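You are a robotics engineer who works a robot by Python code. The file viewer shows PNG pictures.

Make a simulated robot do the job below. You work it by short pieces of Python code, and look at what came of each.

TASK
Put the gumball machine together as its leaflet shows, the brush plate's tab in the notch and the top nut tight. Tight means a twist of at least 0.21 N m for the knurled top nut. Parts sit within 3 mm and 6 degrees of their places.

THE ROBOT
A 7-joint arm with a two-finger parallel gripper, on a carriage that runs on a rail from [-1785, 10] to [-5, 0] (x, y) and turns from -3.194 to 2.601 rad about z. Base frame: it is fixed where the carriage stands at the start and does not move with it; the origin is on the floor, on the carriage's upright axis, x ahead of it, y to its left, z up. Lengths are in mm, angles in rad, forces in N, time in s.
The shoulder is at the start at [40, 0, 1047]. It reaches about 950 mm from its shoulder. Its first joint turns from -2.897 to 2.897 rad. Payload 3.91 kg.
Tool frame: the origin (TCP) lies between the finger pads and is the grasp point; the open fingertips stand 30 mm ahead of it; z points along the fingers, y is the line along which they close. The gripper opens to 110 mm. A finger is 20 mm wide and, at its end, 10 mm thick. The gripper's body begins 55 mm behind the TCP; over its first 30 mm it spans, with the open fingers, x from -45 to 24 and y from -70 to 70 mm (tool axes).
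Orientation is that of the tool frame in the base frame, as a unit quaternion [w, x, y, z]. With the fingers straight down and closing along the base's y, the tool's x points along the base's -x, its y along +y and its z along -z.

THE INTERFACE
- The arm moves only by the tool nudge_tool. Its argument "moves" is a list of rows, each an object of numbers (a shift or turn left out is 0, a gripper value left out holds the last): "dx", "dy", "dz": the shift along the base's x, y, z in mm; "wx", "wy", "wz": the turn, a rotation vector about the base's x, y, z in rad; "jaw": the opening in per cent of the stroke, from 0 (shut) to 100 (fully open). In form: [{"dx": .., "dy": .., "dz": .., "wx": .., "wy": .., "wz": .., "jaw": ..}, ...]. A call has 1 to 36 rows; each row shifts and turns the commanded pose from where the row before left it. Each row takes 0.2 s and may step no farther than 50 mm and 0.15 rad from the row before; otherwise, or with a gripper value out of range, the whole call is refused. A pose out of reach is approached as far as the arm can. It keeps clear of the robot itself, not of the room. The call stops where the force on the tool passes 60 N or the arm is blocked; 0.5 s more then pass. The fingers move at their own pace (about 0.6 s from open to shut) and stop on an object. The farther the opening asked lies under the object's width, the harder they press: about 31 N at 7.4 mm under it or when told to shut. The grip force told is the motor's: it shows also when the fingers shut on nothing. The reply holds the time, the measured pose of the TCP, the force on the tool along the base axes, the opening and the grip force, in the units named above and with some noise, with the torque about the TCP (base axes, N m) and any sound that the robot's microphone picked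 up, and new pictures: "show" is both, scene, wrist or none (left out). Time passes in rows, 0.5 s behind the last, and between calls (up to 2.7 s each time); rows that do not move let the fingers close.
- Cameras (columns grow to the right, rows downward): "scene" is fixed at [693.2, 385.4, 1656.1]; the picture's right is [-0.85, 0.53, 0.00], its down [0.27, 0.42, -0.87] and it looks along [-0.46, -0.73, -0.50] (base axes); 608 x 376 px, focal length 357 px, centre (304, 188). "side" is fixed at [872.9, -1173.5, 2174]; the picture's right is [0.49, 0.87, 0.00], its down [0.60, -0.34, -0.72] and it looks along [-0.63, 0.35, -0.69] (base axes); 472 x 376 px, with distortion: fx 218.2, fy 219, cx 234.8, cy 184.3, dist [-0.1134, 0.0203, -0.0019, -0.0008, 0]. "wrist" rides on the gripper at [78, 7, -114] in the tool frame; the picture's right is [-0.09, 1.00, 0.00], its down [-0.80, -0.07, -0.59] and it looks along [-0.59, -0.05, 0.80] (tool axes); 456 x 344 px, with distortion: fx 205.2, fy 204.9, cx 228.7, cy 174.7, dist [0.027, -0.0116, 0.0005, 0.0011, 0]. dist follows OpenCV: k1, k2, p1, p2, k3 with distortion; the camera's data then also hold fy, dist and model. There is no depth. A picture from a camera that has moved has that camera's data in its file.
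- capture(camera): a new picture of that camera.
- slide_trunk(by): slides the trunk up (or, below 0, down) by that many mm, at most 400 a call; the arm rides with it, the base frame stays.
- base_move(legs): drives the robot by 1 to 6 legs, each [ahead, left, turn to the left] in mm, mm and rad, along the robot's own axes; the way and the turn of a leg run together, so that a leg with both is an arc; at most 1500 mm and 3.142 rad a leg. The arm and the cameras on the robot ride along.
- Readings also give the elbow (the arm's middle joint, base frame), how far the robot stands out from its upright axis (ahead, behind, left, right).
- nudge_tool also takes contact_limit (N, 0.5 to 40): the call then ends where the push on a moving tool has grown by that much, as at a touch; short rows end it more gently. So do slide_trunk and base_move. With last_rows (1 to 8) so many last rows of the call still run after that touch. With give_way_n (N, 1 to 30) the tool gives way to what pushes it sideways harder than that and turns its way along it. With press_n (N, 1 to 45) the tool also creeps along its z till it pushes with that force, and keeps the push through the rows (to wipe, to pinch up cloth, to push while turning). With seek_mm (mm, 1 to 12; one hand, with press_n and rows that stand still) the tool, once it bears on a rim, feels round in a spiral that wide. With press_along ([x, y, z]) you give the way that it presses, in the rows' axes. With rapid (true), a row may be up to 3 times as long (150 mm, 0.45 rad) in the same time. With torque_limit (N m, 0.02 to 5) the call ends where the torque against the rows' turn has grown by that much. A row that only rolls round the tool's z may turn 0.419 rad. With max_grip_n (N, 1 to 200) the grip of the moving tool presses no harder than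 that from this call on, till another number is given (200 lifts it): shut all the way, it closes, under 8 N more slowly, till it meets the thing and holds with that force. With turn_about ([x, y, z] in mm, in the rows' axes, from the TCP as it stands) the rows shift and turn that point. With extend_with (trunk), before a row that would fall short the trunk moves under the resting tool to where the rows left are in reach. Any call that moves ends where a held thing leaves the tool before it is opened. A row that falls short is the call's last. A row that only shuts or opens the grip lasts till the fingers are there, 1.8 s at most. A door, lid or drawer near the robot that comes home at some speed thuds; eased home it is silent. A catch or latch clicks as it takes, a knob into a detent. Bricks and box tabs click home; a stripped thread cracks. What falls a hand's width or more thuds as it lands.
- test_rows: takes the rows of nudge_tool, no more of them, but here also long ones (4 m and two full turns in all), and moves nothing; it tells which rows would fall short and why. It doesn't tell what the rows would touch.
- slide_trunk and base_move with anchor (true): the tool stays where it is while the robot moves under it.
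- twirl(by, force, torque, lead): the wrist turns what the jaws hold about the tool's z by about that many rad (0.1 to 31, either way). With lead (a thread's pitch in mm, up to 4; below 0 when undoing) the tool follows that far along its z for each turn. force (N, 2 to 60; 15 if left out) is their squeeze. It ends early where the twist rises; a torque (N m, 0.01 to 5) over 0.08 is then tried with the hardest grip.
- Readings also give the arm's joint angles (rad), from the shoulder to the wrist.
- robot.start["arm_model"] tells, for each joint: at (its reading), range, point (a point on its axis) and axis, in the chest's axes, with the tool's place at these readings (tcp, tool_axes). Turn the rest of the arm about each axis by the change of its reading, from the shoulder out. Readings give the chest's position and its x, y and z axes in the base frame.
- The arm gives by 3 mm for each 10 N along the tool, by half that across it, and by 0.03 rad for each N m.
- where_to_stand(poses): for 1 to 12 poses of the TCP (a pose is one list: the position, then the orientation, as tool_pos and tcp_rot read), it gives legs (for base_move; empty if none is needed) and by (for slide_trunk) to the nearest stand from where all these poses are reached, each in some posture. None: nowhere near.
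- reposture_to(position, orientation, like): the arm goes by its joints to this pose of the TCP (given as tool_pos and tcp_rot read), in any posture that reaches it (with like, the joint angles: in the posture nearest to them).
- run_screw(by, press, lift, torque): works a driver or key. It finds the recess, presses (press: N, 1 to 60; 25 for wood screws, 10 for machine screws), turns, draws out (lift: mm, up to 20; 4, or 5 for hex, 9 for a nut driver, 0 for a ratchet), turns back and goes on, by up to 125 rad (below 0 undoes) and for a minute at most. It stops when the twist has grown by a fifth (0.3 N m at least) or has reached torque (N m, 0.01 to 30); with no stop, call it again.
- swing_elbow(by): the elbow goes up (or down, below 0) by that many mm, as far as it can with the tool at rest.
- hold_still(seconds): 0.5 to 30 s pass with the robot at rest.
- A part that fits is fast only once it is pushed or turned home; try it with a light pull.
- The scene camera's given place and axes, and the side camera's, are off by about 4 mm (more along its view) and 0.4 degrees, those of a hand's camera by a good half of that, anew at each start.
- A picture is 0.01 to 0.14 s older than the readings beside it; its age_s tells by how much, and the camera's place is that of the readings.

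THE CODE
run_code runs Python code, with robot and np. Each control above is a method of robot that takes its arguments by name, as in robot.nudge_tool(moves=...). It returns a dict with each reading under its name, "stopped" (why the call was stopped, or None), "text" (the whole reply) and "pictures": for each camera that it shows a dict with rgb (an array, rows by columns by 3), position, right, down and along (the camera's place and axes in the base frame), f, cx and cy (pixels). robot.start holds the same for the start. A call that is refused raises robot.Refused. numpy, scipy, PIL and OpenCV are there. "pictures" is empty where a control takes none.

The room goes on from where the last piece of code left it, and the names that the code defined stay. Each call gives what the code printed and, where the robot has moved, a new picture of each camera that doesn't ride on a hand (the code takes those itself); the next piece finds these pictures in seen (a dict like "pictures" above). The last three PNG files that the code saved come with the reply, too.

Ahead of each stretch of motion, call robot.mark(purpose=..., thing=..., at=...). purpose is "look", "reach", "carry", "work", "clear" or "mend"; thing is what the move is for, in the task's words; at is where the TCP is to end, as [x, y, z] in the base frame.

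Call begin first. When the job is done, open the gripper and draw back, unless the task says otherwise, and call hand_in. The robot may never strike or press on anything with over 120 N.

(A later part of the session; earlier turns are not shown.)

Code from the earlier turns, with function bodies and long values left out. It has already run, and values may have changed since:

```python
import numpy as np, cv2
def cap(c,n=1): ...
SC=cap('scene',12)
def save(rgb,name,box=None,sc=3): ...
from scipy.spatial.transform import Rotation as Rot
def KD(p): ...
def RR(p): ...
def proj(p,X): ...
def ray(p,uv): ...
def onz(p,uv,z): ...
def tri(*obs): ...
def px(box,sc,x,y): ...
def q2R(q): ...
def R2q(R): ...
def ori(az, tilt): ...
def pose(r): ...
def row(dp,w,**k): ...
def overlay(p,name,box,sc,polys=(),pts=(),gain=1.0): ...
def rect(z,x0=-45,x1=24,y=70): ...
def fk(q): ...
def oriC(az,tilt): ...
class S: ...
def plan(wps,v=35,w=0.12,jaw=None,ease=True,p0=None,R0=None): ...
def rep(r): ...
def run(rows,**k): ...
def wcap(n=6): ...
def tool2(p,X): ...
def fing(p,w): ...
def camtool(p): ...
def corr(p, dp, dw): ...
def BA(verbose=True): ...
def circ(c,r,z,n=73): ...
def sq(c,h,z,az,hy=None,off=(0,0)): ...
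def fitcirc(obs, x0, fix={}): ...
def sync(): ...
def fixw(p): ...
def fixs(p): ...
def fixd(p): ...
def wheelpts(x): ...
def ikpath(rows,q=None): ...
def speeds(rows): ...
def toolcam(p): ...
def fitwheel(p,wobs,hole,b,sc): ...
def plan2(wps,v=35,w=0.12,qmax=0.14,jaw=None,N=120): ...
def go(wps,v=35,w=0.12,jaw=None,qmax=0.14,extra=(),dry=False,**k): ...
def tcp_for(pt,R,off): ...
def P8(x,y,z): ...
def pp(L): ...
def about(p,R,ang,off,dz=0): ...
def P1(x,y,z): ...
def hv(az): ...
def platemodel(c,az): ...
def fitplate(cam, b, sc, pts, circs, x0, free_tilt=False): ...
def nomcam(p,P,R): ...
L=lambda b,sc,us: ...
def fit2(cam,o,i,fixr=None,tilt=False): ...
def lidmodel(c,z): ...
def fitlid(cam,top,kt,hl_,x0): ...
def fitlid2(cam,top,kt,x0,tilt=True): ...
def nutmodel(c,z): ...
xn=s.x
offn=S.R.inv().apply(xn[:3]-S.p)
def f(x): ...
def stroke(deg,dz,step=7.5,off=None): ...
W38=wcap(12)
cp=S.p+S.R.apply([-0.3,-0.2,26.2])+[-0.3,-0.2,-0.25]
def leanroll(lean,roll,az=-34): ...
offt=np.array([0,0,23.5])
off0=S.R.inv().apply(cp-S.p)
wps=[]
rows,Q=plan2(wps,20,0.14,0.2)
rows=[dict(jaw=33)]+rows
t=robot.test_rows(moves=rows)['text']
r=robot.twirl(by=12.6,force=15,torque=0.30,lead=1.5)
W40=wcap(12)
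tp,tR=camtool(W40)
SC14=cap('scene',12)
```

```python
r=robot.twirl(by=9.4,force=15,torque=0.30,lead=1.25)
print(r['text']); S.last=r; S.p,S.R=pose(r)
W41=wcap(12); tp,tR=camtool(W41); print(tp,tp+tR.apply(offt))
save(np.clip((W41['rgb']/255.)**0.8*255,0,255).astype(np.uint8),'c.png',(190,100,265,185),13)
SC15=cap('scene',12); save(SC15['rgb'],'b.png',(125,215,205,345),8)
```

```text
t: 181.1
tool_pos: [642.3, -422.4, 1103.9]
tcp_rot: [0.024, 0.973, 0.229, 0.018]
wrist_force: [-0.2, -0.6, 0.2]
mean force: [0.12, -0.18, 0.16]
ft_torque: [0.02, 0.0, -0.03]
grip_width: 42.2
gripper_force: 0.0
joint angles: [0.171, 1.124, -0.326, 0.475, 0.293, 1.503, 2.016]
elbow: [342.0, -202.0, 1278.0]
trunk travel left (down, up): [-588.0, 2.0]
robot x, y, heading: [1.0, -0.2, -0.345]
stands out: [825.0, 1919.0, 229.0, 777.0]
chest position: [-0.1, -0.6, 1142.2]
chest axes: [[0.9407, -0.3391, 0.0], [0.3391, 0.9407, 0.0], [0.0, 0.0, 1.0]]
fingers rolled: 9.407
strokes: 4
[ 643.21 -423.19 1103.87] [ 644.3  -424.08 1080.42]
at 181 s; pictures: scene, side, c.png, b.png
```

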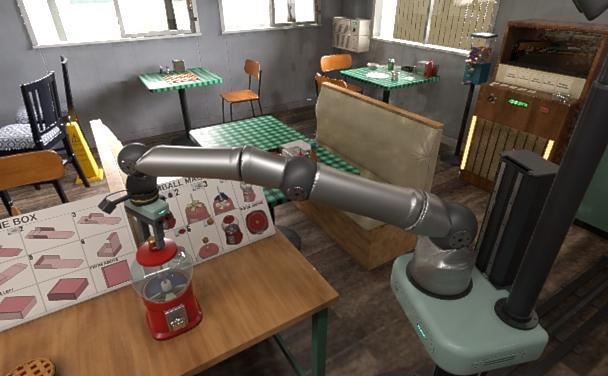

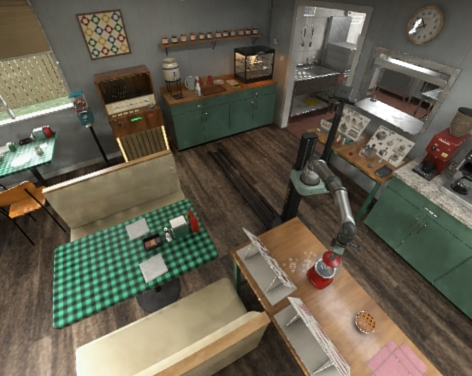

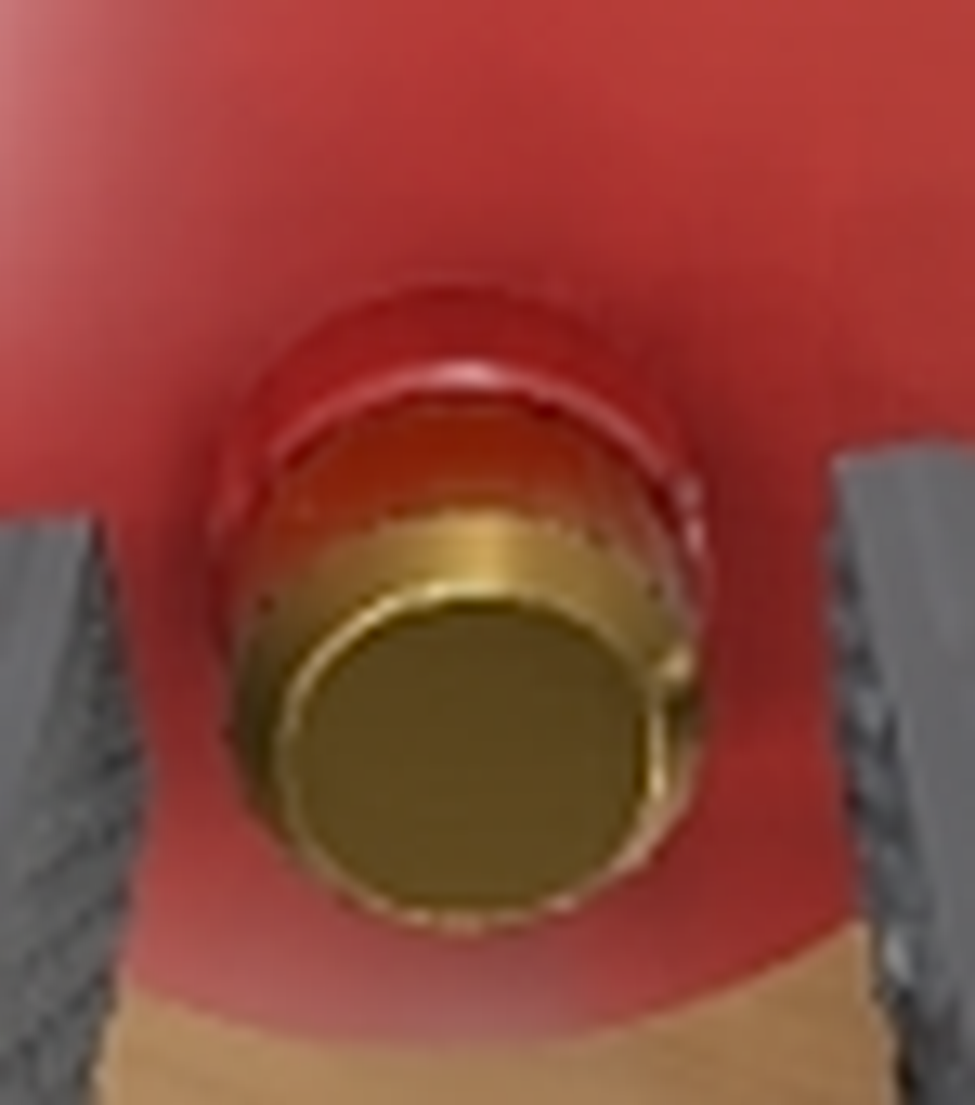

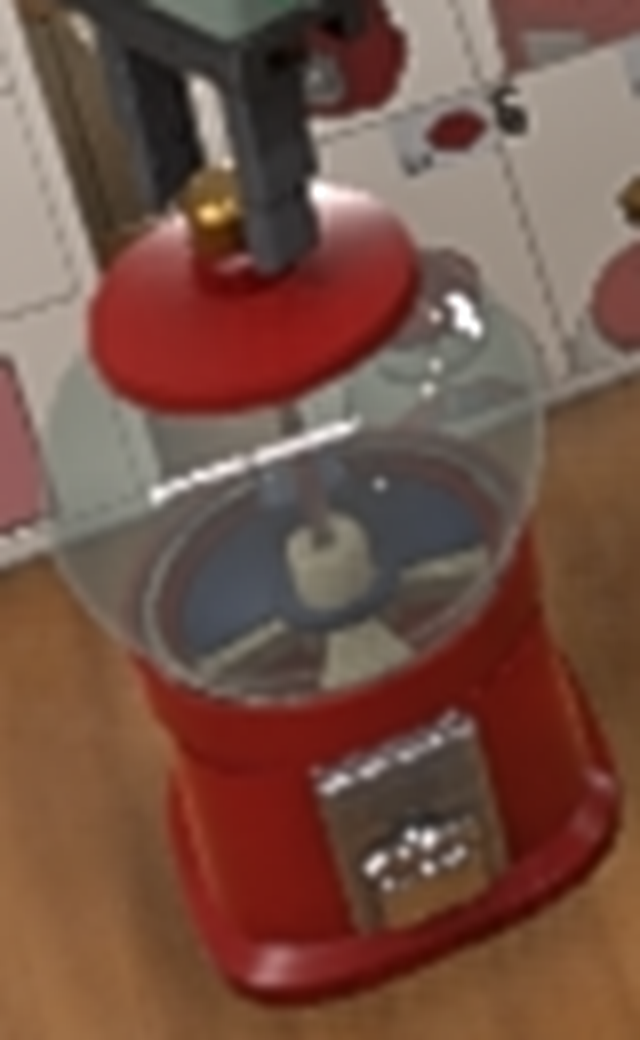

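```python
r=robot.twirl(by=6.3,force=15,torque=0.30,lead=1.25)
print(r['text']); S.last=r; S.p,S.R=pose(r)
W42=wcap(12); tp,tR=camtool(W42); print(tp,tp+tR.apply(offt))
save(np.clip((W42['rgb']/255.)**0.8*255,0,255).astype(np.uint8),'c.png',(190,100,265,185),13)
SC16=cap('scene',12); save(SC16['rgb'],'b.png',(125,215,205,345),8)
```

```text
t: 214.8
tool_pos: [642.4, -422.9, 1103.6]
tcp_rot: [0.025, 0.72, 0.693, -0.005]
wrist_force: [0.1, 0.3, 0.1]
mean force: [0.66, -0.08, 0.17]
ft_torque: [0.02, 0.0, 0.0]
grip_width: 43.1
gripper_force: 0.0
joint angles: [0.206, 1.136, -0.171, 0.435, 0.133, 1.529, 0.986]
elbow: [339.0, -206.7, 1268.6]
trunk travel left (down, up): [-588.0, 2.0]
robot x, y, heading: [1.0, -0.2, -0.345]
stands out: [806.0, 1919.0, 229.0, 777.0]
chest position: [-0.1, -0.6, 1142.2]
chest axes: [[0.9407, -0.3391, 0.0], [0.3391, 0.9407, 0.0], [0.0, 0.0, 1.0]]
fingers rolled: 5.079
strokes: 4
stopped: the twist at the wrist rose to the torque asked for
[ 642.3 -423.4 1104.1] [ 642.94 -424.49 1080.63]
at 215 s; pictures: scene, side, c.png, b.png
```

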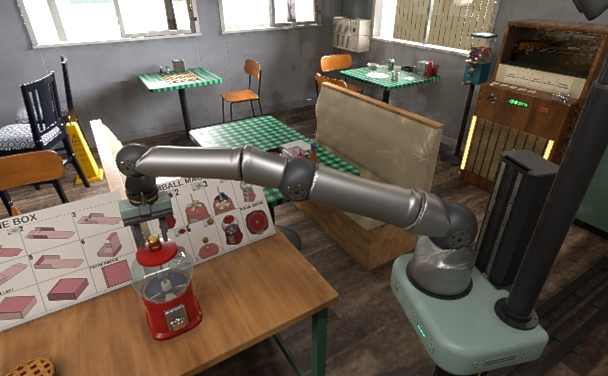

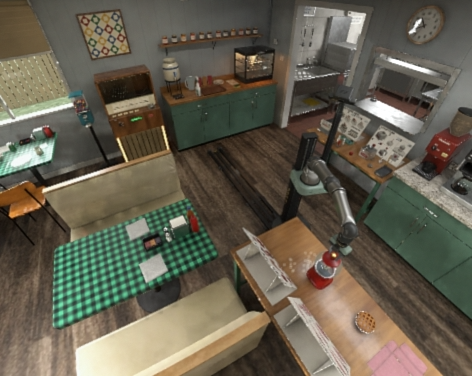

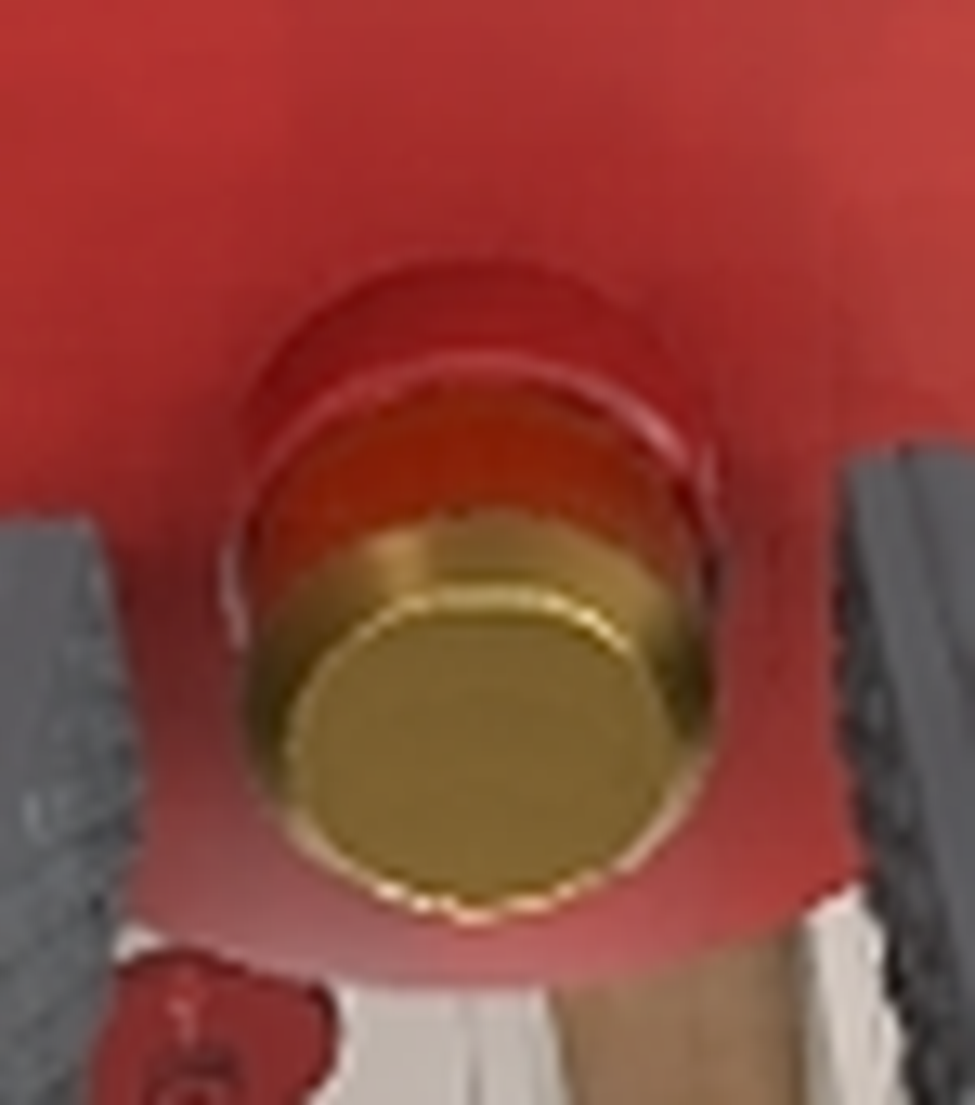

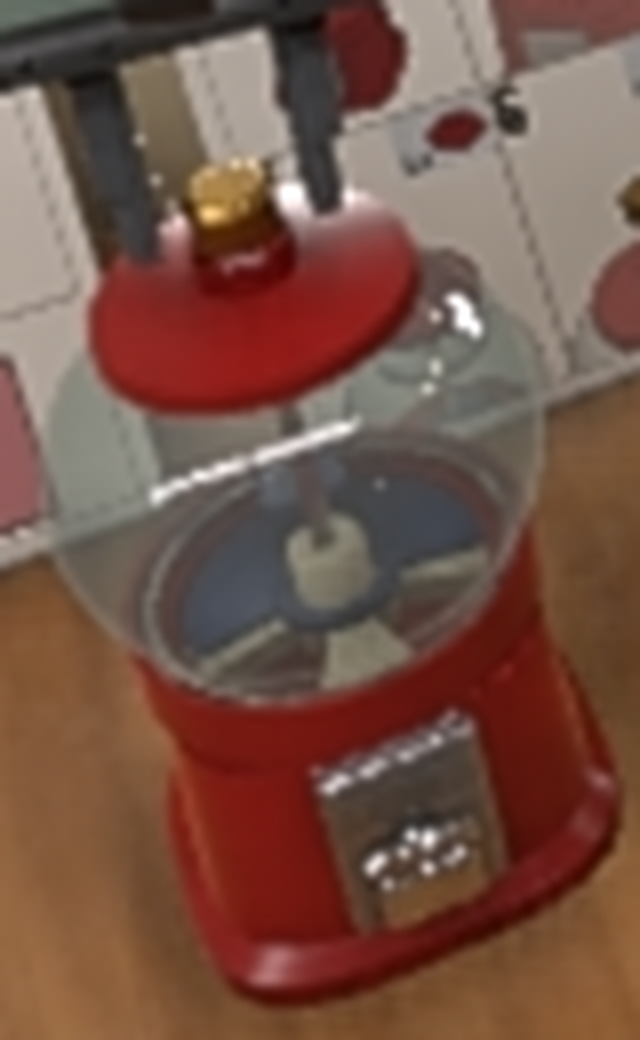

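```python
ax=hv(-34+90)
R1=Rot.from_rotvec(-np.radians(7)*ax)*S.R; R2=Rot.from_rotvec(-np.radians(12)*ax)*S.R
p1=S.p+[0,0,28]-2.5*hv(-34); p2=np.array([500,-330,1175.])
robot.mark(purpose='clear',thing='top nut',at=p2.tolist())
rows,Q=plan2([(p1,R1),(S.p+[0,0,48]-40*hv(-34),R2),(p2,R2)],22,0.06,0.12)
rows[0]['jaw']=60; rows[4]['jaw']=100
t=robot.test_rows(moves=rows)['text'];print(len(rows),t,Q[:,3].min())
if 'every row' in t:
    run(rows)
    SC17=cap('scene',12); SD17=cap('side',8)
    save(SC17['rgb'],'a.png',(120,225,215,345),9)
    save(np.hstack([SC['rgb'][150:376,0:345],SC17['rgb'][150:376,0:345]]),'b.png',None,2.2)
    save(cap('wrist',6)['rgb'],'c.png',None,2.5)
```

```text
13 every row is in reach 0.435
t 217.9 stopped None pos [ 501.3 -329.3 1175.5] err [1.3 0.7 0.5] rerr [ 0.02  0.16 -0.07] F [0.1, -0.2, -0.2] T [-0.02, -0.01, 0.01] w 109.6 gf 0.1 q [0.077, 0.353, -0.215, 1.648, 0.073, 0.894, 0.958] trunk [-588.0, 2.0]
    ["joints allow a turn about the tool's z of: [2.793, -4.712]"]
at 218 s; pictures: scene, side, a.png, b.png, c.png
```

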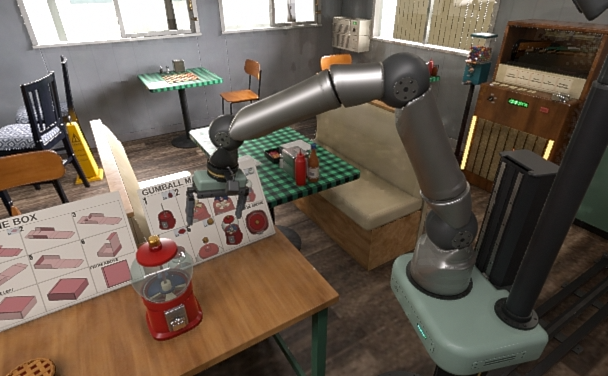

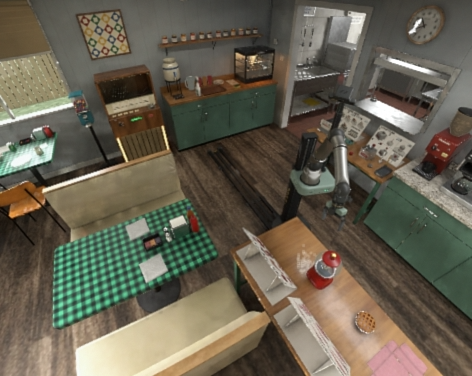

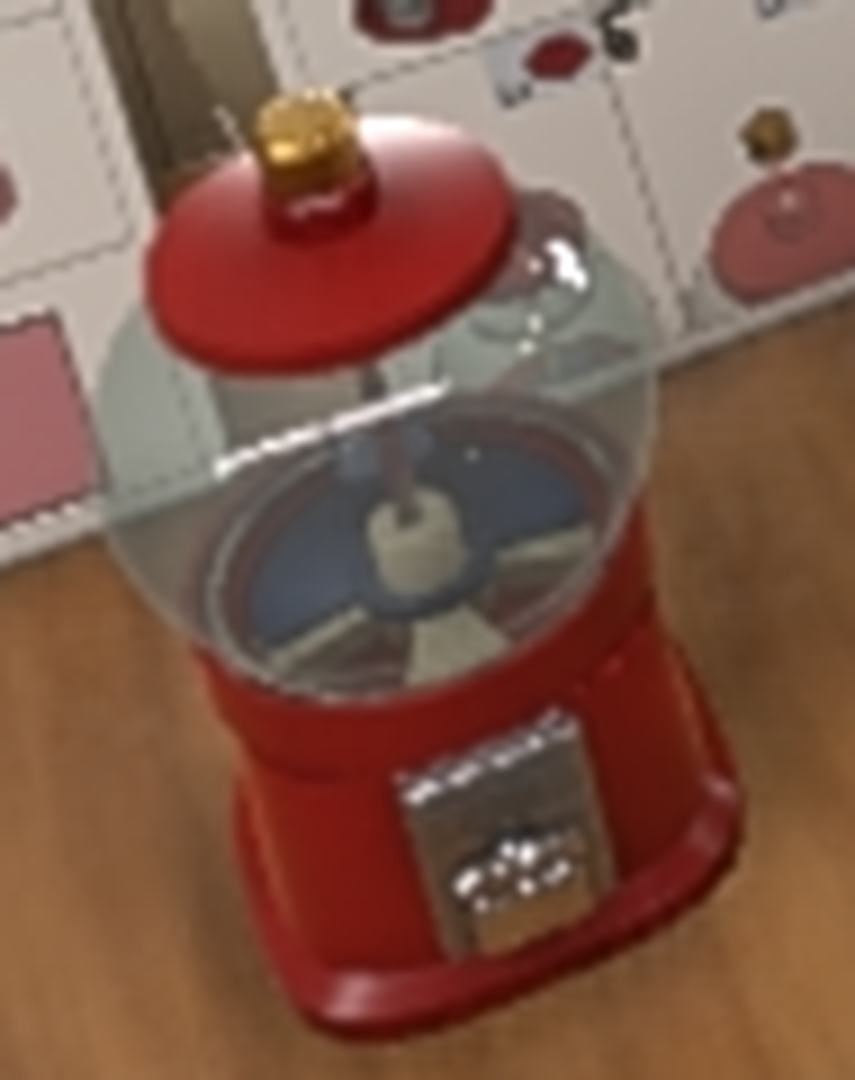

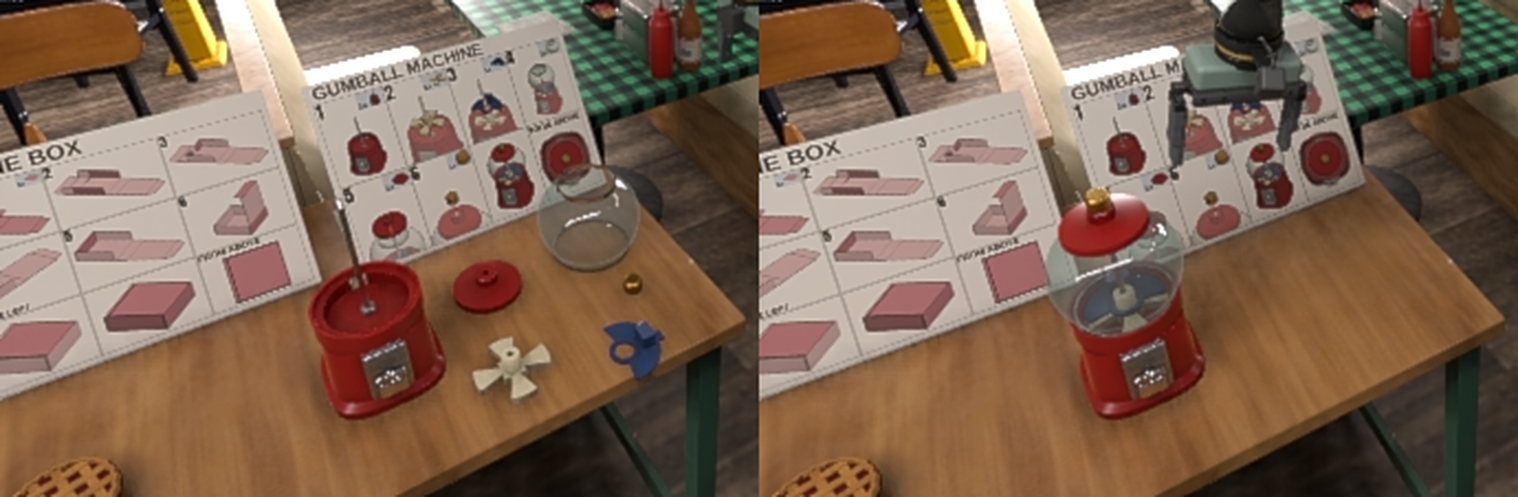

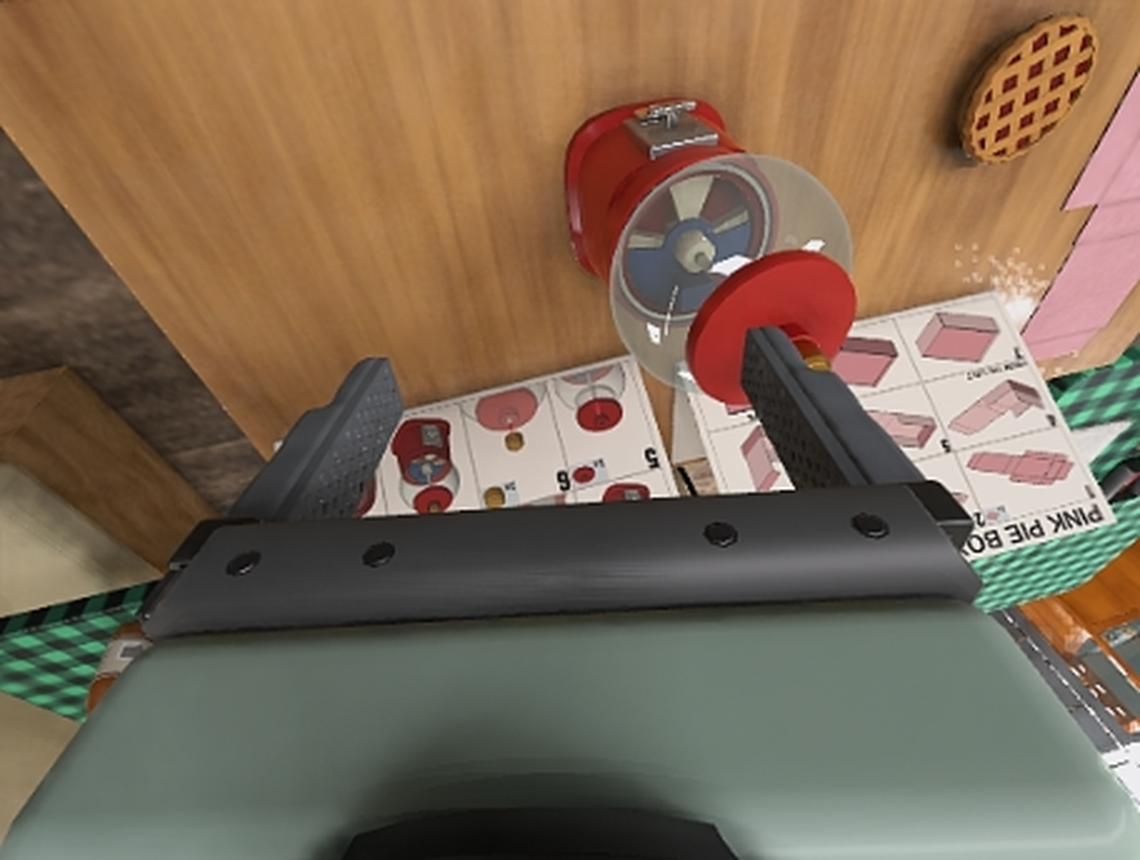

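Request:
hand_in()

```text
Handed in.
```

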